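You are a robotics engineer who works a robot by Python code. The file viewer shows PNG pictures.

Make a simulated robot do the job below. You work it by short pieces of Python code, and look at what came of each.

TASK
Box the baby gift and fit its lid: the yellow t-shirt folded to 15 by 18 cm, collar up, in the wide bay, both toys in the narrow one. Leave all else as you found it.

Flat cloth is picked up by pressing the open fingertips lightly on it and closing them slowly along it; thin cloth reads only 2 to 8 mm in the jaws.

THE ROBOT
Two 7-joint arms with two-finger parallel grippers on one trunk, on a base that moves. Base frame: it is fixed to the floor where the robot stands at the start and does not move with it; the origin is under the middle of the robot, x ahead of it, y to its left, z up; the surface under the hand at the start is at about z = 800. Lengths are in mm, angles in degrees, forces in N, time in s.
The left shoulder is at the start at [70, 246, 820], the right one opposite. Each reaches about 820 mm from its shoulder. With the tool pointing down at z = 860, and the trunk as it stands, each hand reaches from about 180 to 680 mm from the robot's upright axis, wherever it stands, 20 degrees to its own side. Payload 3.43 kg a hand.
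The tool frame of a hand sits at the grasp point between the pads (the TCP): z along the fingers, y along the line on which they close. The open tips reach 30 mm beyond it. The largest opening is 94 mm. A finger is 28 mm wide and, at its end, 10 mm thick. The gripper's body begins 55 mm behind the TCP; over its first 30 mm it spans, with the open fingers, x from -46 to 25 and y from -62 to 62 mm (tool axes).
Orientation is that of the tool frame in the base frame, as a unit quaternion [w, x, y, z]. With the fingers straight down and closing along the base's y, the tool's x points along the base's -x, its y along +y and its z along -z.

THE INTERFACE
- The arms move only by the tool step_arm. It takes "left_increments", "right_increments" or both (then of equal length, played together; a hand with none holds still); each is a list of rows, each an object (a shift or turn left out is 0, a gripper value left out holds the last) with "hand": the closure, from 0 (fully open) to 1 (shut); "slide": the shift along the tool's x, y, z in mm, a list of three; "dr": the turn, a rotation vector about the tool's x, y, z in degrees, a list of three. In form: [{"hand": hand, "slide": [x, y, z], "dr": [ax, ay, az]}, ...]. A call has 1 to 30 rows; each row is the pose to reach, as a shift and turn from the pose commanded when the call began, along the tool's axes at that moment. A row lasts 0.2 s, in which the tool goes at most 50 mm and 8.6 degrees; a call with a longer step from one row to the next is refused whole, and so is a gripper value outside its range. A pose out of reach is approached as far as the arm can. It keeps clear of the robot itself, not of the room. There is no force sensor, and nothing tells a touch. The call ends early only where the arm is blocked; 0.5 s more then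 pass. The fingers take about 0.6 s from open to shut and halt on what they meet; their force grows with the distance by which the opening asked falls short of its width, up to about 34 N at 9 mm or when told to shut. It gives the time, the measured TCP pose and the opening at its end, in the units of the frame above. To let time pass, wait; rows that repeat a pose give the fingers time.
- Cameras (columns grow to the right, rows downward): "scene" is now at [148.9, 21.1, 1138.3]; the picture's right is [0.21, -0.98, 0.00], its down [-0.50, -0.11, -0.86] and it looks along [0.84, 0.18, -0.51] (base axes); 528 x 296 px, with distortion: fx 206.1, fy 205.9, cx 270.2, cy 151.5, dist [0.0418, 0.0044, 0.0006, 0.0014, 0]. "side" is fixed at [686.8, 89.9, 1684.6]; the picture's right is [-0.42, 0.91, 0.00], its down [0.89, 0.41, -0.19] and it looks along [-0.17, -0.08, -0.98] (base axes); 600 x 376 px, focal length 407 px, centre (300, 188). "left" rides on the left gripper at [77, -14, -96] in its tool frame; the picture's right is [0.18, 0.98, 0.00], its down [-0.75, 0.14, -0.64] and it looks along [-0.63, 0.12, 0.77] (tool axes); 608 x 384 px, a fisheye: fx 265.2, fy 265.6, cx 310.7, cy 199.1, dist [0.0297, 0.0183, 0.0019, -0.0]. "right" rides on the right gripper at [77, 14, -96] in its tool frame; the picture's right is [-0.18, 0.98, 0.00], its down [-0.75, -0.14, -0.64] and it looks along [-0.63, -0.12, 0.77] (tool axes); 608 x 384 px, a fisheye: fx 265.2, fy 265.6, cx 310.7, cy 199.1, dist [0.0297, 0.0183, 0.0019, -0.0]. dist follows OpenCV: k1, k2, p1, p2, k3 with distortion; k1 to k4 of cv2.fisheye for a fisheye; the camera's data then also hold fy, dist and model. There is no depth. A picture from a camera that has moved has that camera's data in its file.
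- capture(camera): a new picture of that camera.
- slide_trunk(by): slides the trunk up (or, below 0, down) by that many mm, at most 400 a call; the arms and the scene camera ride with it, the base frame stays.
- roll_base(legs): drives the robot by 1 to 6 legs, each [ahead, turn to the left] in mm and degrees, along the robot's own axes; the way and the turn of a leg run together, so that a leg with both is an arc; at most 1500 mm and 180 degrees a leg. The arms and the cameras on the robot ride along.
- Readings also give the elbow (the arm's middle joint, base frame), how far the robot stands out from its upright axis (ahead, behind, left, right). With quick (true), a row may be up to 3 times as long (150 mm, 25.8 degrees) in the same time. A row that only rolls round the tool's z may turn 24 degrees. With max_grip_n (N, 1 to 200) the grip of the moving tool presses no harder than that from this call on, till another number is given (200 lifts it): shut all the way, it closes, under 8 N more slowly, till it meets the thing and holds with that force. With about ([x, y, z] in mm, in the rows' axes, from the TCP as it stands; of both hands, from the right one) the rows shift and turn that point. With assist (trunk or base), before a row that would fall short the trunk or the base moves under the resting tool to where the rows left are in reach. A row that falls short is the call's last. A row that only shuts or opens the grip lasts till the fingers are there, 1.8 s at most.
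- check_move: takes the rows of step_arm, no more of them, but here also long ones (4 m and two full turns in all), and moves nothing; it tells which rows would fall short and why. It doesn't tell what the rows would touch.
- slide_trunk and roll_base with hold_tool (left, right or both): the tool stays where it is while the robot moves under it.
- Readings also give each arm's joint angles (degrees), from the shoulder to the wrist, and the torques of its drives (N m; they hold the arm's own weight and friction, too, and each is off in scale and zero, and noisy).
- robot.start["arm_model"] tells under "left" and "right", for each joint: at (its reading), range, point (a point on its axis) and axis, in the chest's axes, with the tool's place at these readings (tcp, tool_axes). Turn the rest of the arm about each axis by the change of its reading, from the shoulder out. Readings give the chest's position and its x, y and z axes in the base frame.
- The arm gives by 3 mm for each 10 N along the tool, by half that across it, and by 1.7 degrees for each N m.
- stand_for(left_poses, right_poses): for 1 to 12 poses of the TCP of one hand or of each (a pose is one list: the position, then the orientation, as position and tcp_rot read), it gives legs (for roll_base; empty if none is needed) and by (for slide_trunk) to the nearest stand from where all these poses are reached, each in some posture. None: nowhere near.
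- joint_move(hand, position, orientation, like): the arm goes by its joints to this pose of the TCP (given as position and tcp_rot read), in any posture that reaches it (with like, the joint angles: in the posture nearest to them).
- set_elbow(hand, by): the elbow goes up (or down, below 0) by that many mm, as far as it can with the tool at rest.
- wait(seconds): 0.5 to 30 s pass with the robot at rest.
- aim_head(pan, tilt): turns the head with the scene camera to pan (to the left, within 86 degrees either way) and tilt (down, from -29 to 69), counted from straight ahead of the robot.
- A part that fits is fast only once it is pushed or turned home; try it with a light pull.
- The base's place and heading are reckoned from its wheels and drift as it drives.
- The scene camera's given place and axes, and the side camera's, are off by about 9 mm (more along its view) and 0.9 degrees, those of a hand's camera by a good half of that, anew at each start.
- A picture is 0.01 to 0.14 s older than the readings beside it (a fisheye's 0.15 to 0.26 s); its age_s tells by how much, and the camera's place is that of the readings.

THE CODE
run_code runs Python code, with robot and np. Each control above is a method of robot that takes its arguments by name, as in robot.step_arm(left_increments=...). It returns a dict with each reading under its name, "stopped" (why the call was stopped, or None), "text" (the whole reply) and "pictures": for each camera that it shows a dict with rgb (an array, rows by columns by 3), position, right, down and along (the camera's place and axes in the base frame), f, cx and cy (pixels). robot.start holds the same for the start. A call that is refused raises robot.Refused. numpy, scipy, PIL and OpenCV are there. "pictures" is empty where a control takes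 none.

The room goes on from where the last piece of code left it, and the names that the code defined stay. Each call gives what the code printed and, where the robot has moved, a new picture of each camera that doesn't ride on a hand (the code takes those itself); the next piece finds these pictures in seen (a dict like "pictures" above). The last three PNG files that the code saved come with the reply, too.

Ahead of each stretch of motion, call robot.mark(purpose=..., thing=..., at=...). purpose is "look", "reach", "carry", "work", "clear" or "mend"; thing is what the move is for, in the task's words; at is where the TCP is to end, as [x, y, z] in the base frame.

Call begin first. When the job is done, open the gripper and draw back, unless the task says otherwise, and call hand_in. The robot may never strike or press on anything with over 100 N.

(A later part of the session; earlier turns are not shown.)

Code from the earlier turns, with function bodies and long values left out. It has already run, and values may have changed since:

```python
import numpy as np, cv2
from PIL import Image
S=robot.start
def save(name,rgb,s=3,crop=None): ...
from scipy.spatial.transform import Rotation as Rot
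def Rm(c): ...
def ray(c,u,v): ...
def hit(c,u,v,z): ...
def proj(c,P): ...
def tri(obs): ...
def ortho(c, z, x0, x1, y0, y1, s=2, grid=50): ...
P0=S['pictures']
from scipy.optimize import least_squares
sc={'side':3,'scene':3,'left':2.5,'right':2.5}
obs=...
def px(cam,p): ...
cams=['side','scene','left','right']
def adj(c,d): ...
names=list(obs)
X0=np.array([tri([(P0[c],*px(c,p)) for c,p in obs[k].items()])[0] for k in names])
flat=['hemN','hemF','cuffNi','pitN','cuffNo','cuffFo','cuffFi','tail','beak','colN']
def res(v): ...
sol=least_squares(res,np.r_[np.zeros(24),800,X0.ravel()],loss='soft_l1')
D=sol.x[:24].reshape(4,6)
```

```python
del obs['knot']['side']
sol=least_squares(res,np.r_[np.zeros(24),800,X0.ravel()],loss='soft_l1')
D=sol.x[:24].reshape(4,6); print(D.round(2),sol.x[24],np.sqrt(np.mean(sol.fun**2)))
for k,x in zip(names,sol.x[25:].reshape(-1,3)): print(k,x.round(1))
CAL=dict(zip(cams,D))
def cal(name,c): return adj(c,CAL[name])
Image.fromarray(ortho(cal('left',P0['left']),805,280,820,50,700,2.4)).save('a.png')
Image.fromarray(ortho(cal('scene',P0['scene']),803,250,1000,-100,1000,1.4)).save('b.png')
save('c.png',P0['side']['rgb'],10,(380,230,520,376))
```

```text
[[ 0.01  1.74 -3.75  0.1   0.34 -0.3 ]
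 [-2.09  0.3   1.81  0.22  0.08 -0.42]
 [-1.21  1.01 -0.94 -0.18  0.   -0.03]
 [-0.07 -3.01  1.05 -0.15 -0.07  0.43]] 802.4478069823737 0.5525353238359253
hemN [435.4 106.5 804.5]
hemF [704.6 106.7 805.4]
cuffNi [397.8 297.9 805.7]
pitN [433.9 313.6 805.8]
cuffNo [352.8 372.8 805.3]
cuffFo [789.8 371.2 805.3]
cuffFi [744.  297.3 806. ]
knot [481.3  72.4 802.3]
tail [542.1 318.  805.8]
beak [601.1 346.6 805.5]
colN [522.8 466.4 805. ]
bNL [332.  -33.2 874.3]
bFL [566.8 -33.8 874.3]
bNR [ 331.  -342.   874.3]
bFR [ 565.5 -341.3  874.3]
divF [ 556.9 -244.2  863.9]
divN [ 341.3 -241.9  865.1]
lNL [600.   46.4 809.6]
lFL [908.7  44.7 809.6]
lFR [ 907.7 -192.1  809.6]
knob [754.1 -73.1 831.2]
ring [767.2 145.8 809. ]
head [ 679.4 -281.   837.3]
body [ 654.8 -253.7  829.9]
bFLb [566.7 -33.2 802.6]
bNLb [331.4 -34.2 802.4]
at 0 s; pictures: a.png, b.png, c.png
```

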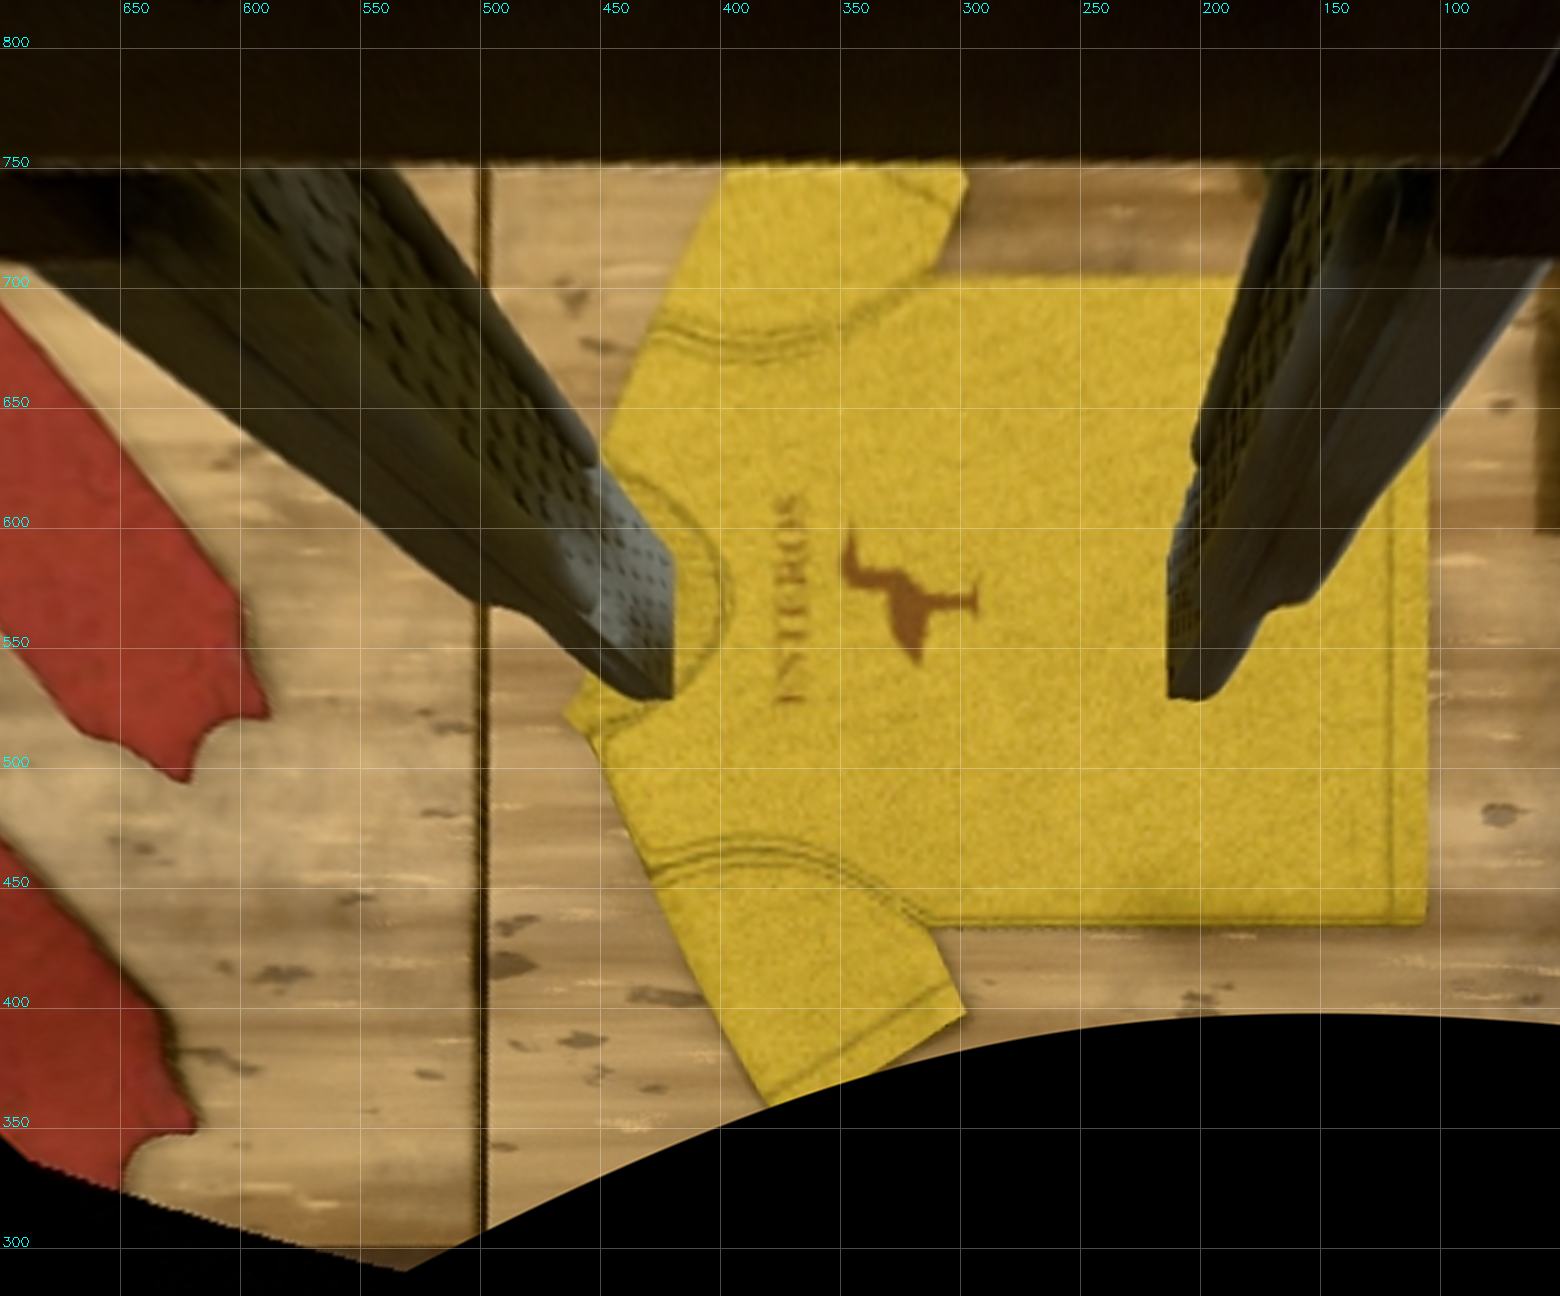

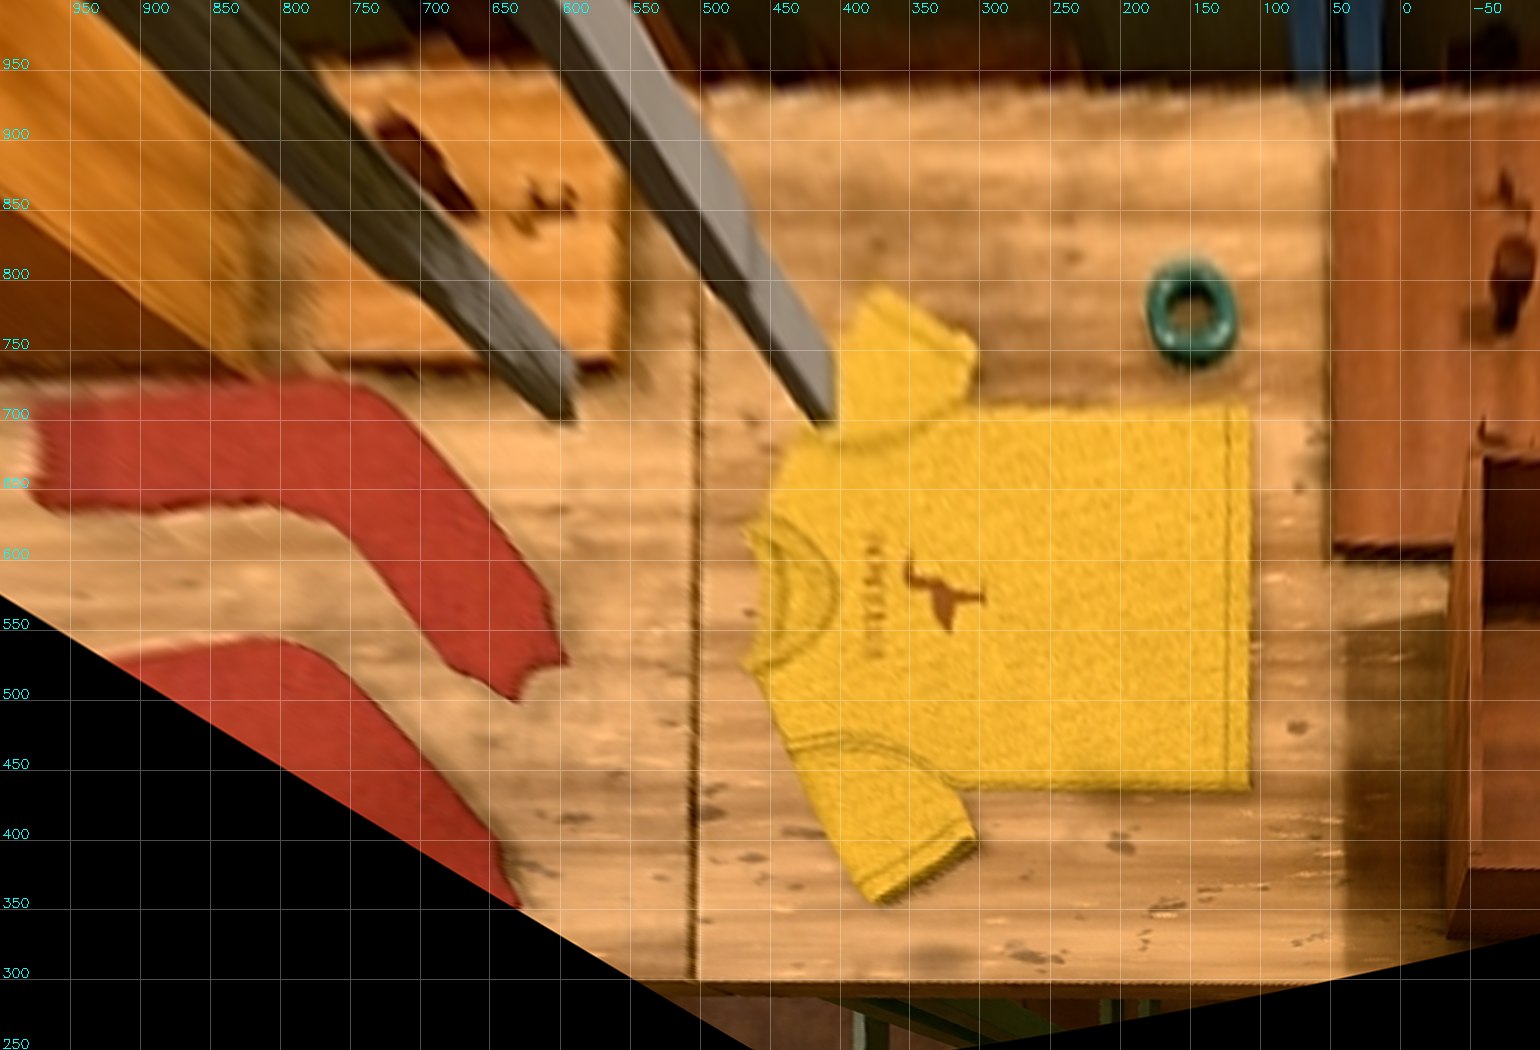

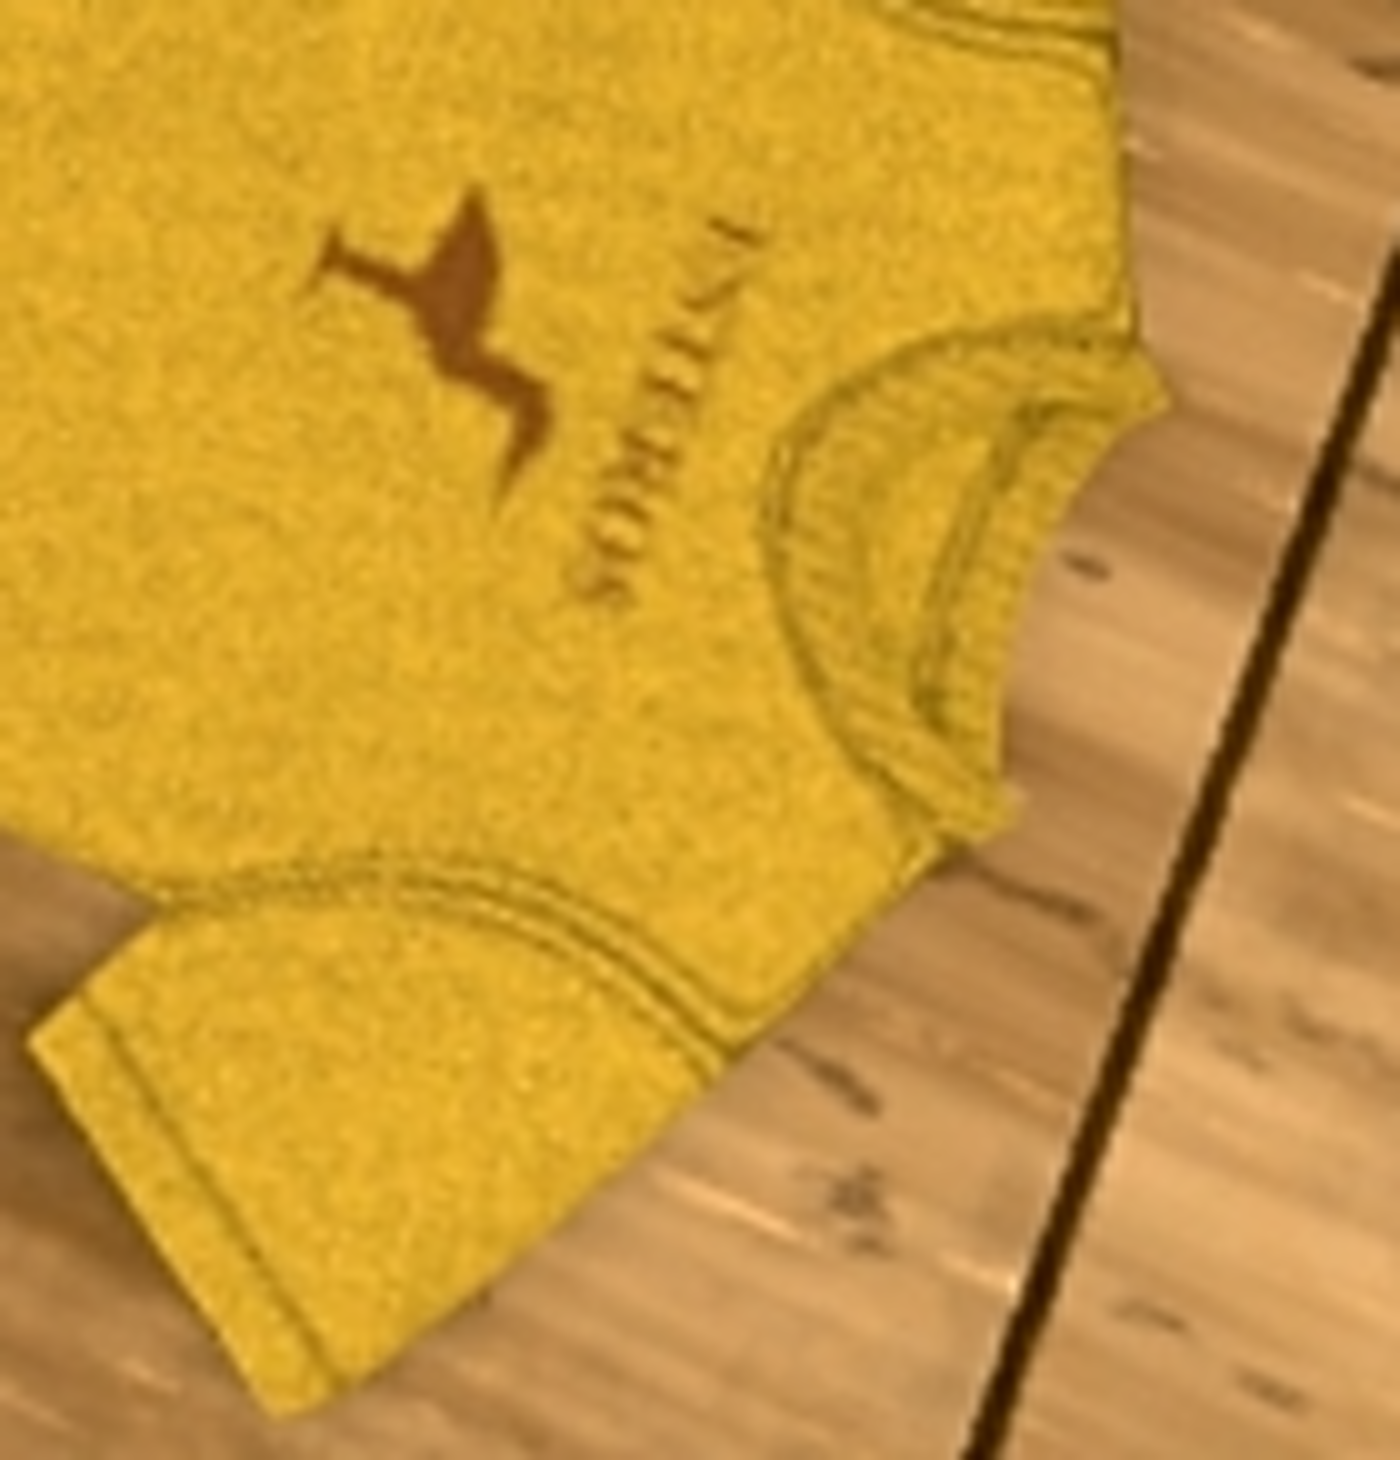

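```python
Cs=cal('side',P0['side']); Cr=cal('right',P0['right']); Cc=cal('scene',P0['scene'])
def hity(c,u,v,y):
    d=ray(c,u,v);p=np.array(c['position']);return p+d*(y-p[1])/d[1]
# panel corners: symmetric pairs
def sym(c,a,b):
    da=ray(c,*a);db=ray(c,*b);p=np.array(c['position'])
    f=lambda t:[(p+da*t[0])[0]-(p+db*t[1])[0],(p+da*t[0])[2]-(p+db*t[1])[2],(p+da*t[0])[1]+(p+db*t[1])[1]]
    t=least_squares(f,[900,900]).x;return (p+da*t[0]).round(),(p+db*t[1]).round()
print('panel top',sym(Cs,px('side',(989,4)),px('side',(1234,99))))
print('panel bot',sym(Cs,px('side',(977,110)),px('side',(1192,199))))
print('base',sym(Cs,px('side',(912,180)),px('side',(1273,290))))
for z in (500,600,700): print(z,hit(Cs,*px('side',(1250,250)),z).round())
for z in (0,100,200,300): print('basefront',z,hit(Cr,*px('right',(765,18)),z).round(),hit(Cr,*px('right',(870,2)),z).round())
for p in [(645,103),(1110,45),(1365,60)]: print('feet',hit(Cr,*px('right',p),30).round())
print('edge',hit(Cr,*px('right',(700,112)),802).round(),hit(Cr,*px('right',(1200,69)),802).round())
im=P0['right']['rgb'][:110].astype(float); save('a.png',(255*(im/255)**.5).astype(np.uint8),3)
im=P0['scene']['rgb'][220:,:260].astype(float); save('b.png',(255*(im/255)**.5).astype(np.uint8),6)
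print(robot.stand_for(left_poses=[[700,400,832,0,0.7071,0.7071,0],[400,400,832,0,0.7071,0.7071,0],[400,400,1200,0,0.7071,0.7071,0]],right_poses=[[700,120,832,0,0.7071,0.7071,0],[430,120,832,0,0.7071,0.7071,0],[430,120,1150,0,0.7071,0.7071,0]]))
```

```text
panel top (array([139., -97., 880.]), array([137.,  97., 882.]))
panel bot (array([ 133., -100.,  728.]), array([133., 100., 728.]))
base (array([ -12., -227.,  266.]), array([-51., 239., 288.]))
500 [ 29. 179. 500.]
600 [ 85. 171. 600.]
700 [140. 164. 700.]
basefront 0 [ 243. -110.    0.] [243.  54.   0.]
basefront 100 [ 245. -108.  100.] [245.  41. 100.]
basefront 200 [ 247. -107.  200.] [247.  28. 200.]
basefront 300 [ 249. -105.  300.] [248.  16. 300.]
feet [ 335. -319.   30.]
feet [335. 433.  30.]
feet [337. 976.  30.]
edge [ 296. -134.  802.] [297. 118. 802.]
{'stopped': None, 'text': 'legs: [[0.0, 26.6], [167.7, 0.0], [0.0, -11.6]]\nby: 300.0', 'legs': [[0.0, 26.6], [167.7, 0.0], [0.0, -11.6]], 'by': 300.0, 'pictures': {}}
at 0 s; pictures: scene, side, a.png, b.png
```

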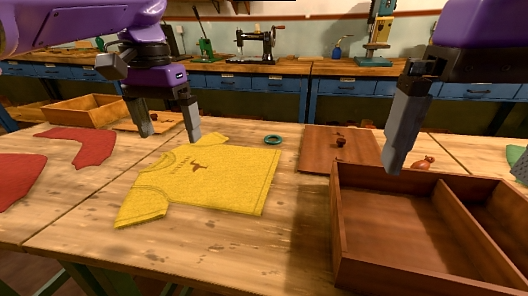

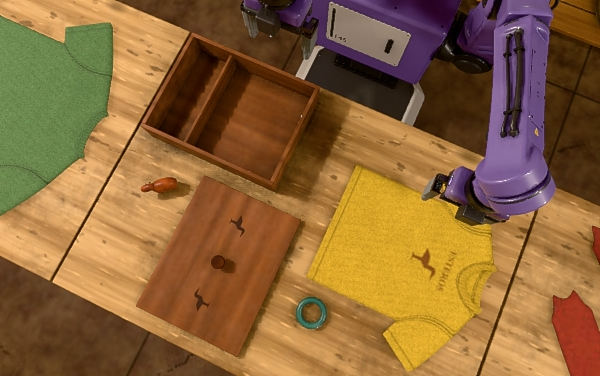

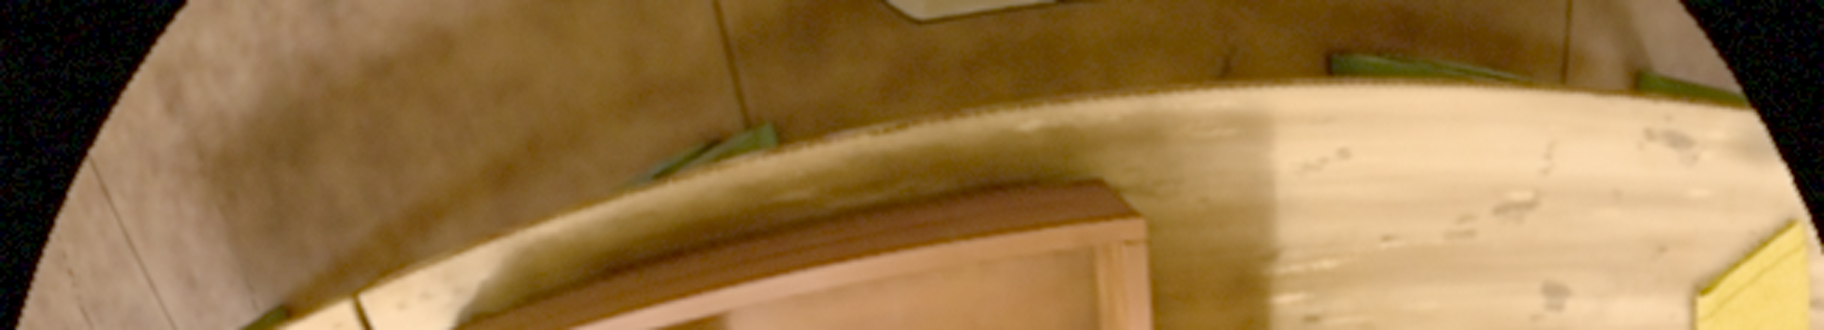

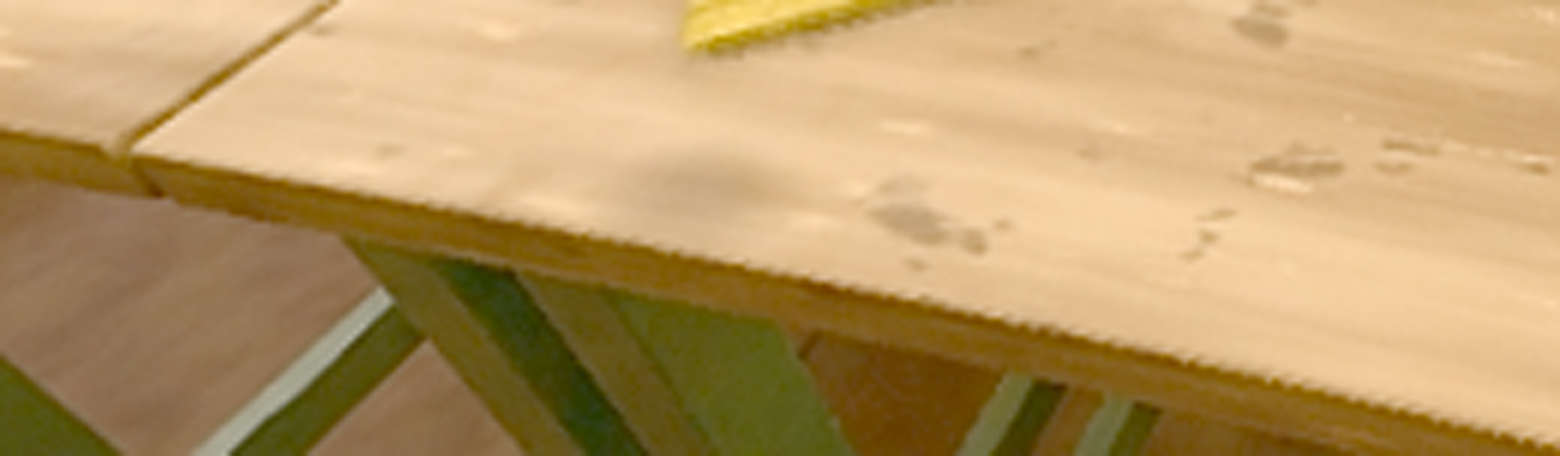

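```python
import shutil,os,importlib.util
print(shutil.which('gcc'),shutil.which('cc'),importlib.util.find_spec('numba') is not None,os.cpu_count())
from scipy.spatial.transform import Slerp
ST=dict(S)
def q2R(q): return Rot.from_quat([q[1],q[2],q[3],q[0]]).as_matrix()
def R2q(R): q=Rot.from_matrix(R).as_quat(); return [float(q[3]),float(q[0]),float(q[1]),float(q[2])]
def RD(a,lean=0,laz=0):
    # fingers down, camera side toward azimuth a; wrist leaned by lean toward azimuth laz
    a=np.radians(a); x=np.array([np.cos(a),np.sin(a),0]); z=np.array([0,0,-1.]); R=np.stack([x,np.cross(z,x),z],1)
    l=np.radians(laz); ax=np.array([-np.sin(l),np.cos(l),0])
    return Rot.from_rotvec(ax*np.radians(lean)).as_matrix()@R
CMD={h:(np.array(S[h+'_position'],float),q2R(S[h+'_tcp_rot'])) for h in('left','right')}
def row(h,p,R,g=None,ref=None):
    p0,R0=ref or CMD[h]
    d={'slide':[round(float(v),2) for v in R0.T@(np.array(p)-p0)],'dr':[round(float(v),3) for v in np.degrees(Rot.from_matrix(R0.T@R).as_rotvec())]}
    if g is not None: d['hand']=float(np.clip(g,0,1))
    return d
def emu(p,R,b):
    x,y,th,dz=b; Rz=Rot.from_euler('z',-th,degrees=True).as_matrix()
    return Rz@(np.array(p,float)-[x,y,dz]),Rz@R
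def chk(L=None,Rr=None,b=(0,0,0,0)):
    kw={}
    if L: kw['left_increments']=[row('left',*emu(p,R,b)) for p,R in L]
    if Rr: kw['right_increments']=[row('right',*emu(p,R,b)) for p,R in Rr]
    try: return robot.check_move(**kw)
    except robot.Refused as e: return {'text':'REFUSED '+str(e)}
r=chk([((645,430,900),RD(90)),((645,430,832),RD(90)),((750,390,832),RD(90)),((750,390,1220),RD(90)),((450,390,850),RD(90))],
      [((645,125,900),RD(270)),((645,125,832),RD(270)),((690,125,832),RD(270)),((750,125,1160),RD(270)),((450,125,850),RD(270))],b=(150,75,15,250))
print(r)
```

```text
None None False 2
{'stopped': None, 'text': 'left hand would fall short: row 4, 5 (row 4: the arm is stretched; short by 157.0 mm and 0.0 degrees; another posture of the arm reaches the last pose; with assist the robot looks for a place from which the rows are in reach)', 'left hand would fall short': 'row 4, 5 (row 4: the arm is stretched; short by 157.0 mm and 0.0 degrees; another posture of the arm reaches the last pose; with assist the robot looks for a place from which the rows are in reach)', 'pictures': {}}
at 0 s; pictures: scene, side
```

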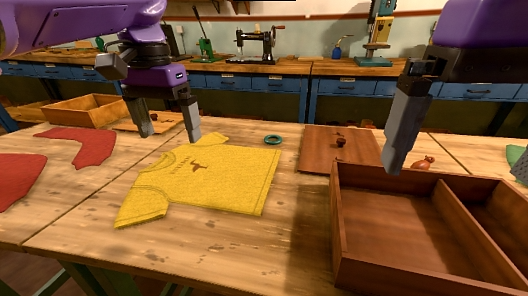

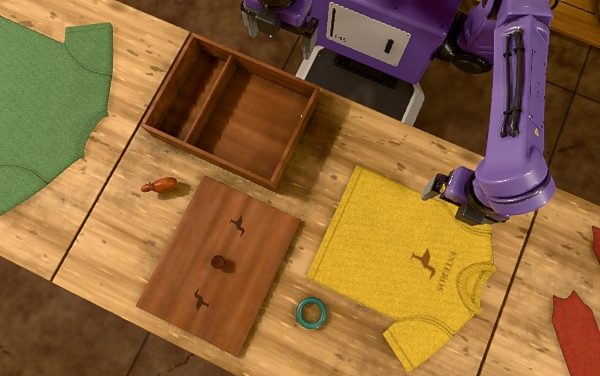

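```python
for b in [(120,49,22,280),(110,35,18,260)]:
    print(b)
    def pair(seq,yl=420,yr=122):
        return [((x,yl+dy,z),RD(90,le,la)) for x,dy,z,le,la in seq],[((x,yr+dy,z),RD(270,le,la)) for x,dy,z,le,la in seq]
    L,Rr=pair([(495,0,900,0,0),(495,0,832,0,0),(535,0,832,0,0),(620,-10,1000,0,0),(480,-20,845,30,180),(440,-20,900,30,180),(590,-20,880,0,0),(590,-20,832,0,0),(550,-20,832,0,0),(450,-20,950,0,0),(570,-20,845,30,0),(610,-20,900,30,0)])
    L+= [((440,330,920),RD(180,15,180)),((460,266,835),RD(180,15,180)),((460,266,1020),RD(180,15,180)),((460,150,845),RD(180,15,180))]
    Rr+=[((600,200,920),RD(360,15,0)),((570,266,835),RD(360,15,0)),((570,266,1020),RD(360,15,0)),((570,150,845),RD(360,15,0))]
    print(chk(L,Rr,b)['text'])
```

```text
(120, 49, 22, 280)
left hand would fall short: row 14 (row 14: the arm would meet the robot's body; short by 34.0 mm and 0.0 degrees; another posture of the arm reaches the last pose; with assist the robot looks for a place from which the rows are in reach)
(110, 35, 18, 260)
every row is in reach
at 0 s; pictures: scene, side
```

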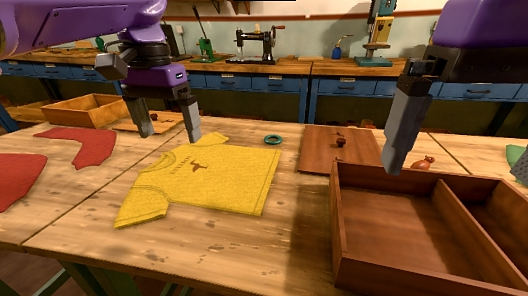

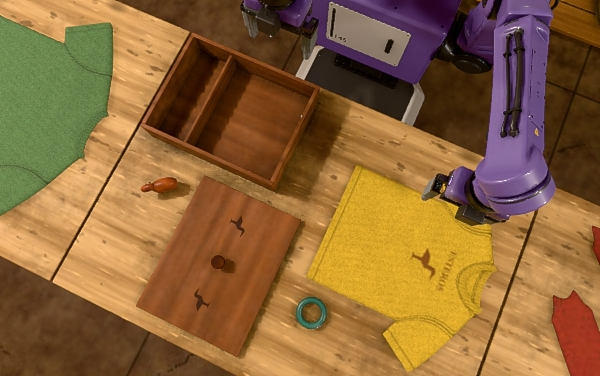

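```python
def upd(r,sync=False):
    for k,v in r.items():
        if k not in('pictures',): ST[k]=v
    if sync:
        for h in('left','right'): CMD[h]=(np.array(ST[h+'_position'],float),q2R(ST[h+'_tcp_rot']))
    return r
def rep():
    print('t',ST['time'],'stopped',ST['stopped'],'base',ST['robot x, y, heading'],'chest',ST['chest position'])
    for h in('left','right'):
        p=np.array(ST[h+'_position']); R=q2R(ST[h+'_tcp_rot'])
        print(h,p,'err',(p-CMD[h][0]).round(1),np.degrees(Rot.from_matrix(R@CMD[h][1].T).as_rotvec()).round(1),'gap',ST[h+'_finger_gap'],'\n   q',ST[h+'_joint angles'],'tau',ST[h+'_joint torques'])
def cap(n): 
    return cal(n,robot.capture(camera=n)['pictures'][n])
robot.mark(purpose='look',thing='yellow t-shirt and the floor ahead',at=[471,293,973])
r=upd(robot.aim_head(pan=8,tilt=58)); rep()
c=cap('scene'); im=c['rgb'].astype(float); save('a.png',(255*(im/255)**.6).astype(np.uint8),3)
```

```text
t 1.3 stopped None base [0.7, 0.2, 0.0] chest [-0.0, -1.2, 818.9]
left [471.  292.6 973.5] err [0. 0. 0.] [0. 0. 0.] gap 93.9 
   q [169.5, -6.4, -15.6, 75.4, 48.9, -118.2, 26.5] tau [11.12, -0.29, -1.16, -6.93, -0.05, 0.0, 0.04]
right [ 341.5 -106.9 1039.3] err [0. 0. 0.] [0. 0. 0.] gap 94.2 
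   q [169.6, 22.2, 57.2, 81.8, 33.4, -142.1, 105.1] tau [6.4, 0.95, 3.31, -8.44, -0.04, -0.07, 0.04]
at 1 s; pictures: scene, side, a.png
```

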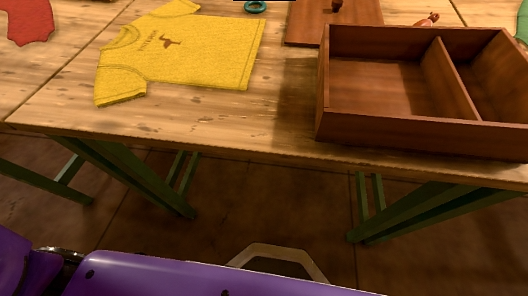

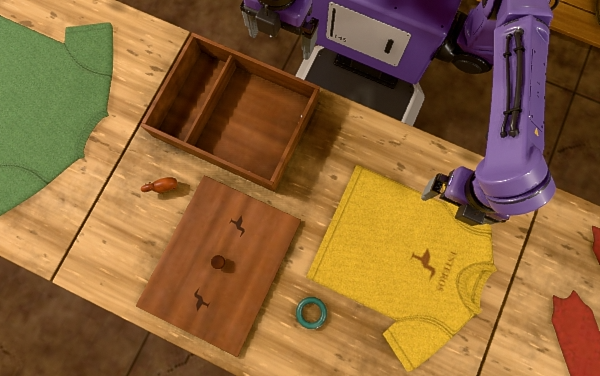

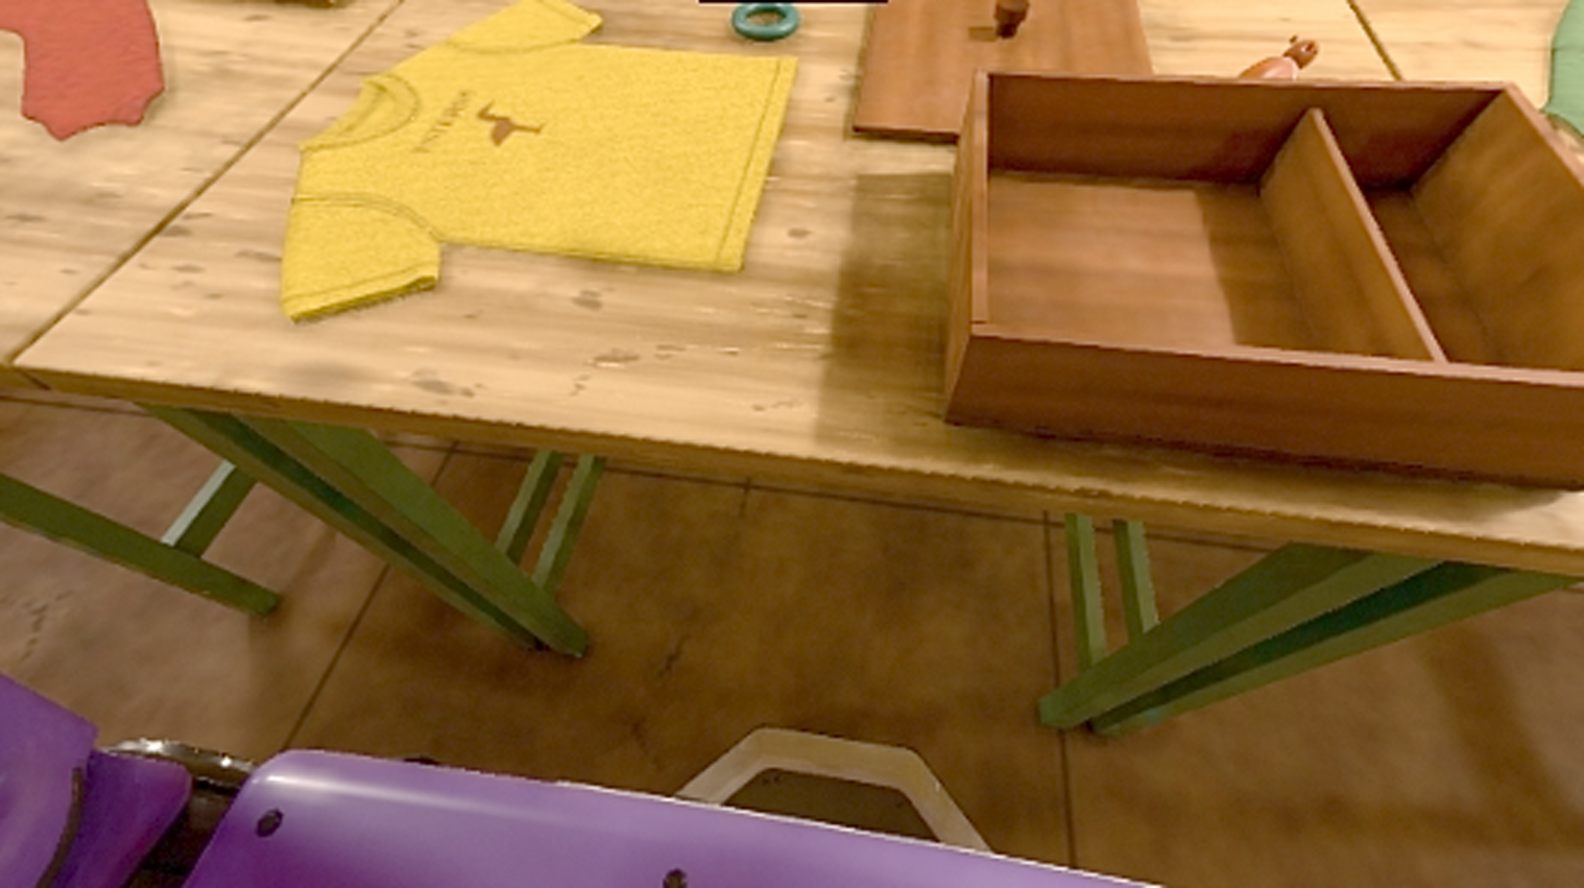

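```python
Pscene1=c
robot.mark(purpose='reach',thing='yellow t-shirt',at=[470,455,973])
r=upd(robot.slide_trunk(by=260,hold_tool='both'),True); rep()
if not r['stopped']:
    r=upd(robot.roll_base(legs=[[30,18],[85,0]]),True); rep(); print(r['text'])
P1={n:cap(n) for n in cams}
save('a.png',P1['scene']['rgb'],3); save('b.png',P1['left']['rgb'],2.5); save('c.png',P1['right']['rgb'],2.5)
```

```text
t 5.7 stopped None base [0.7, 0.2, 0.0] chest [0.5, -0.1, 1077.4]
left [472.8 293.6 972.4] err [0. 0. 0.] [0. 0. 0.] gap 93.9 
   q [158.1, -13.5, -16.1, 108.7, 39.9, -64.6, -6.2] tau [13.13, 0.57, -2.5, -5.49, -0.07, 0.06, 0.0]
right [ 342.3 -107.3 1038.5] err [0. 0. 0.] [0. 0. 0.] gap 94.2 
   q [152.0, 38.1, 58.0, 125.5, -17.8, -91.5, 95.0] tau [8.14, -0.66, 5.91, -7.37, 0.09, -0.2, -0.02]
t 8.2 stopped None base [112.0, 31.8, 17.5] chest [114.6, 31.7, 1077.3]
left [475.6 454.7 971.6] err [0. 0. 0.] [0. 0. 0.] gap 93.9 
   q [158.2, -13.4, -16.2, 108.7, 39.8, -64.7, -6.2] tau [12.69, 0.5, -2.48, -6.04, -0.09, -0.14, 0.09]
right [ 471.9   31.6 1039.8] err [0. 0. 0.] [0. 0. 0.] gap 94.2 
   q [152.1, 38.2, 58.0, 125.5, -17.6, -91.7, 95.0] tau [7.58, -0.56, 6.03, -7.49, 0.08, -0.14, -0.01]
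time: 8.2
left_position: [475.6, 454.7, 971.6]
left_tcp_rot: [-0.001, -0.152, 0.988, 0.001]
left_finger_gap: 93.9
left_joint angles: [158.2, -13.4, -16.2, 108.7, 39.8, -64.7, -6.2]
left_joint torques: [12.69, 0.5, -2.48, -6.04, -0.09, -0.14, 0.09]
left_elbow: [248.9, 270.2, 1331.3]
right_position: [471.9, 31.6, 1039.8]
right_tcp_rot: [0.0, -0.153, 0.988, 0.0]
right_finger_gap: 94.2
right_joint angles: [152.1, 38.2, 58.0, 125.5, -17.6, -91.7, 95.0]
right_joint torques: [7.58, -0.56, 6.03, -7.49, 0.08, -0.14, -0.01]
right_elbow: [423.9, -295.9, 1288.2]
trunk travel left (down, up): [-658.0, 182.0]
robot x, y, heading: [112.0, 31.8, 17.5]
stands out: [526.0, 272.0, 356.0, 480.0]
chest position: [114.6, 31.7, 1077.3]
chest axes: [[0.9536, 0.3011, -0.0021], [-0.3011, 0.9536, 0.0], [0.002, 0.0006, 1.0]]
head pan, tilt: [8.1, 58.1]
at 8 s; pictures: scene, side, a.png, b.png, c.png
```

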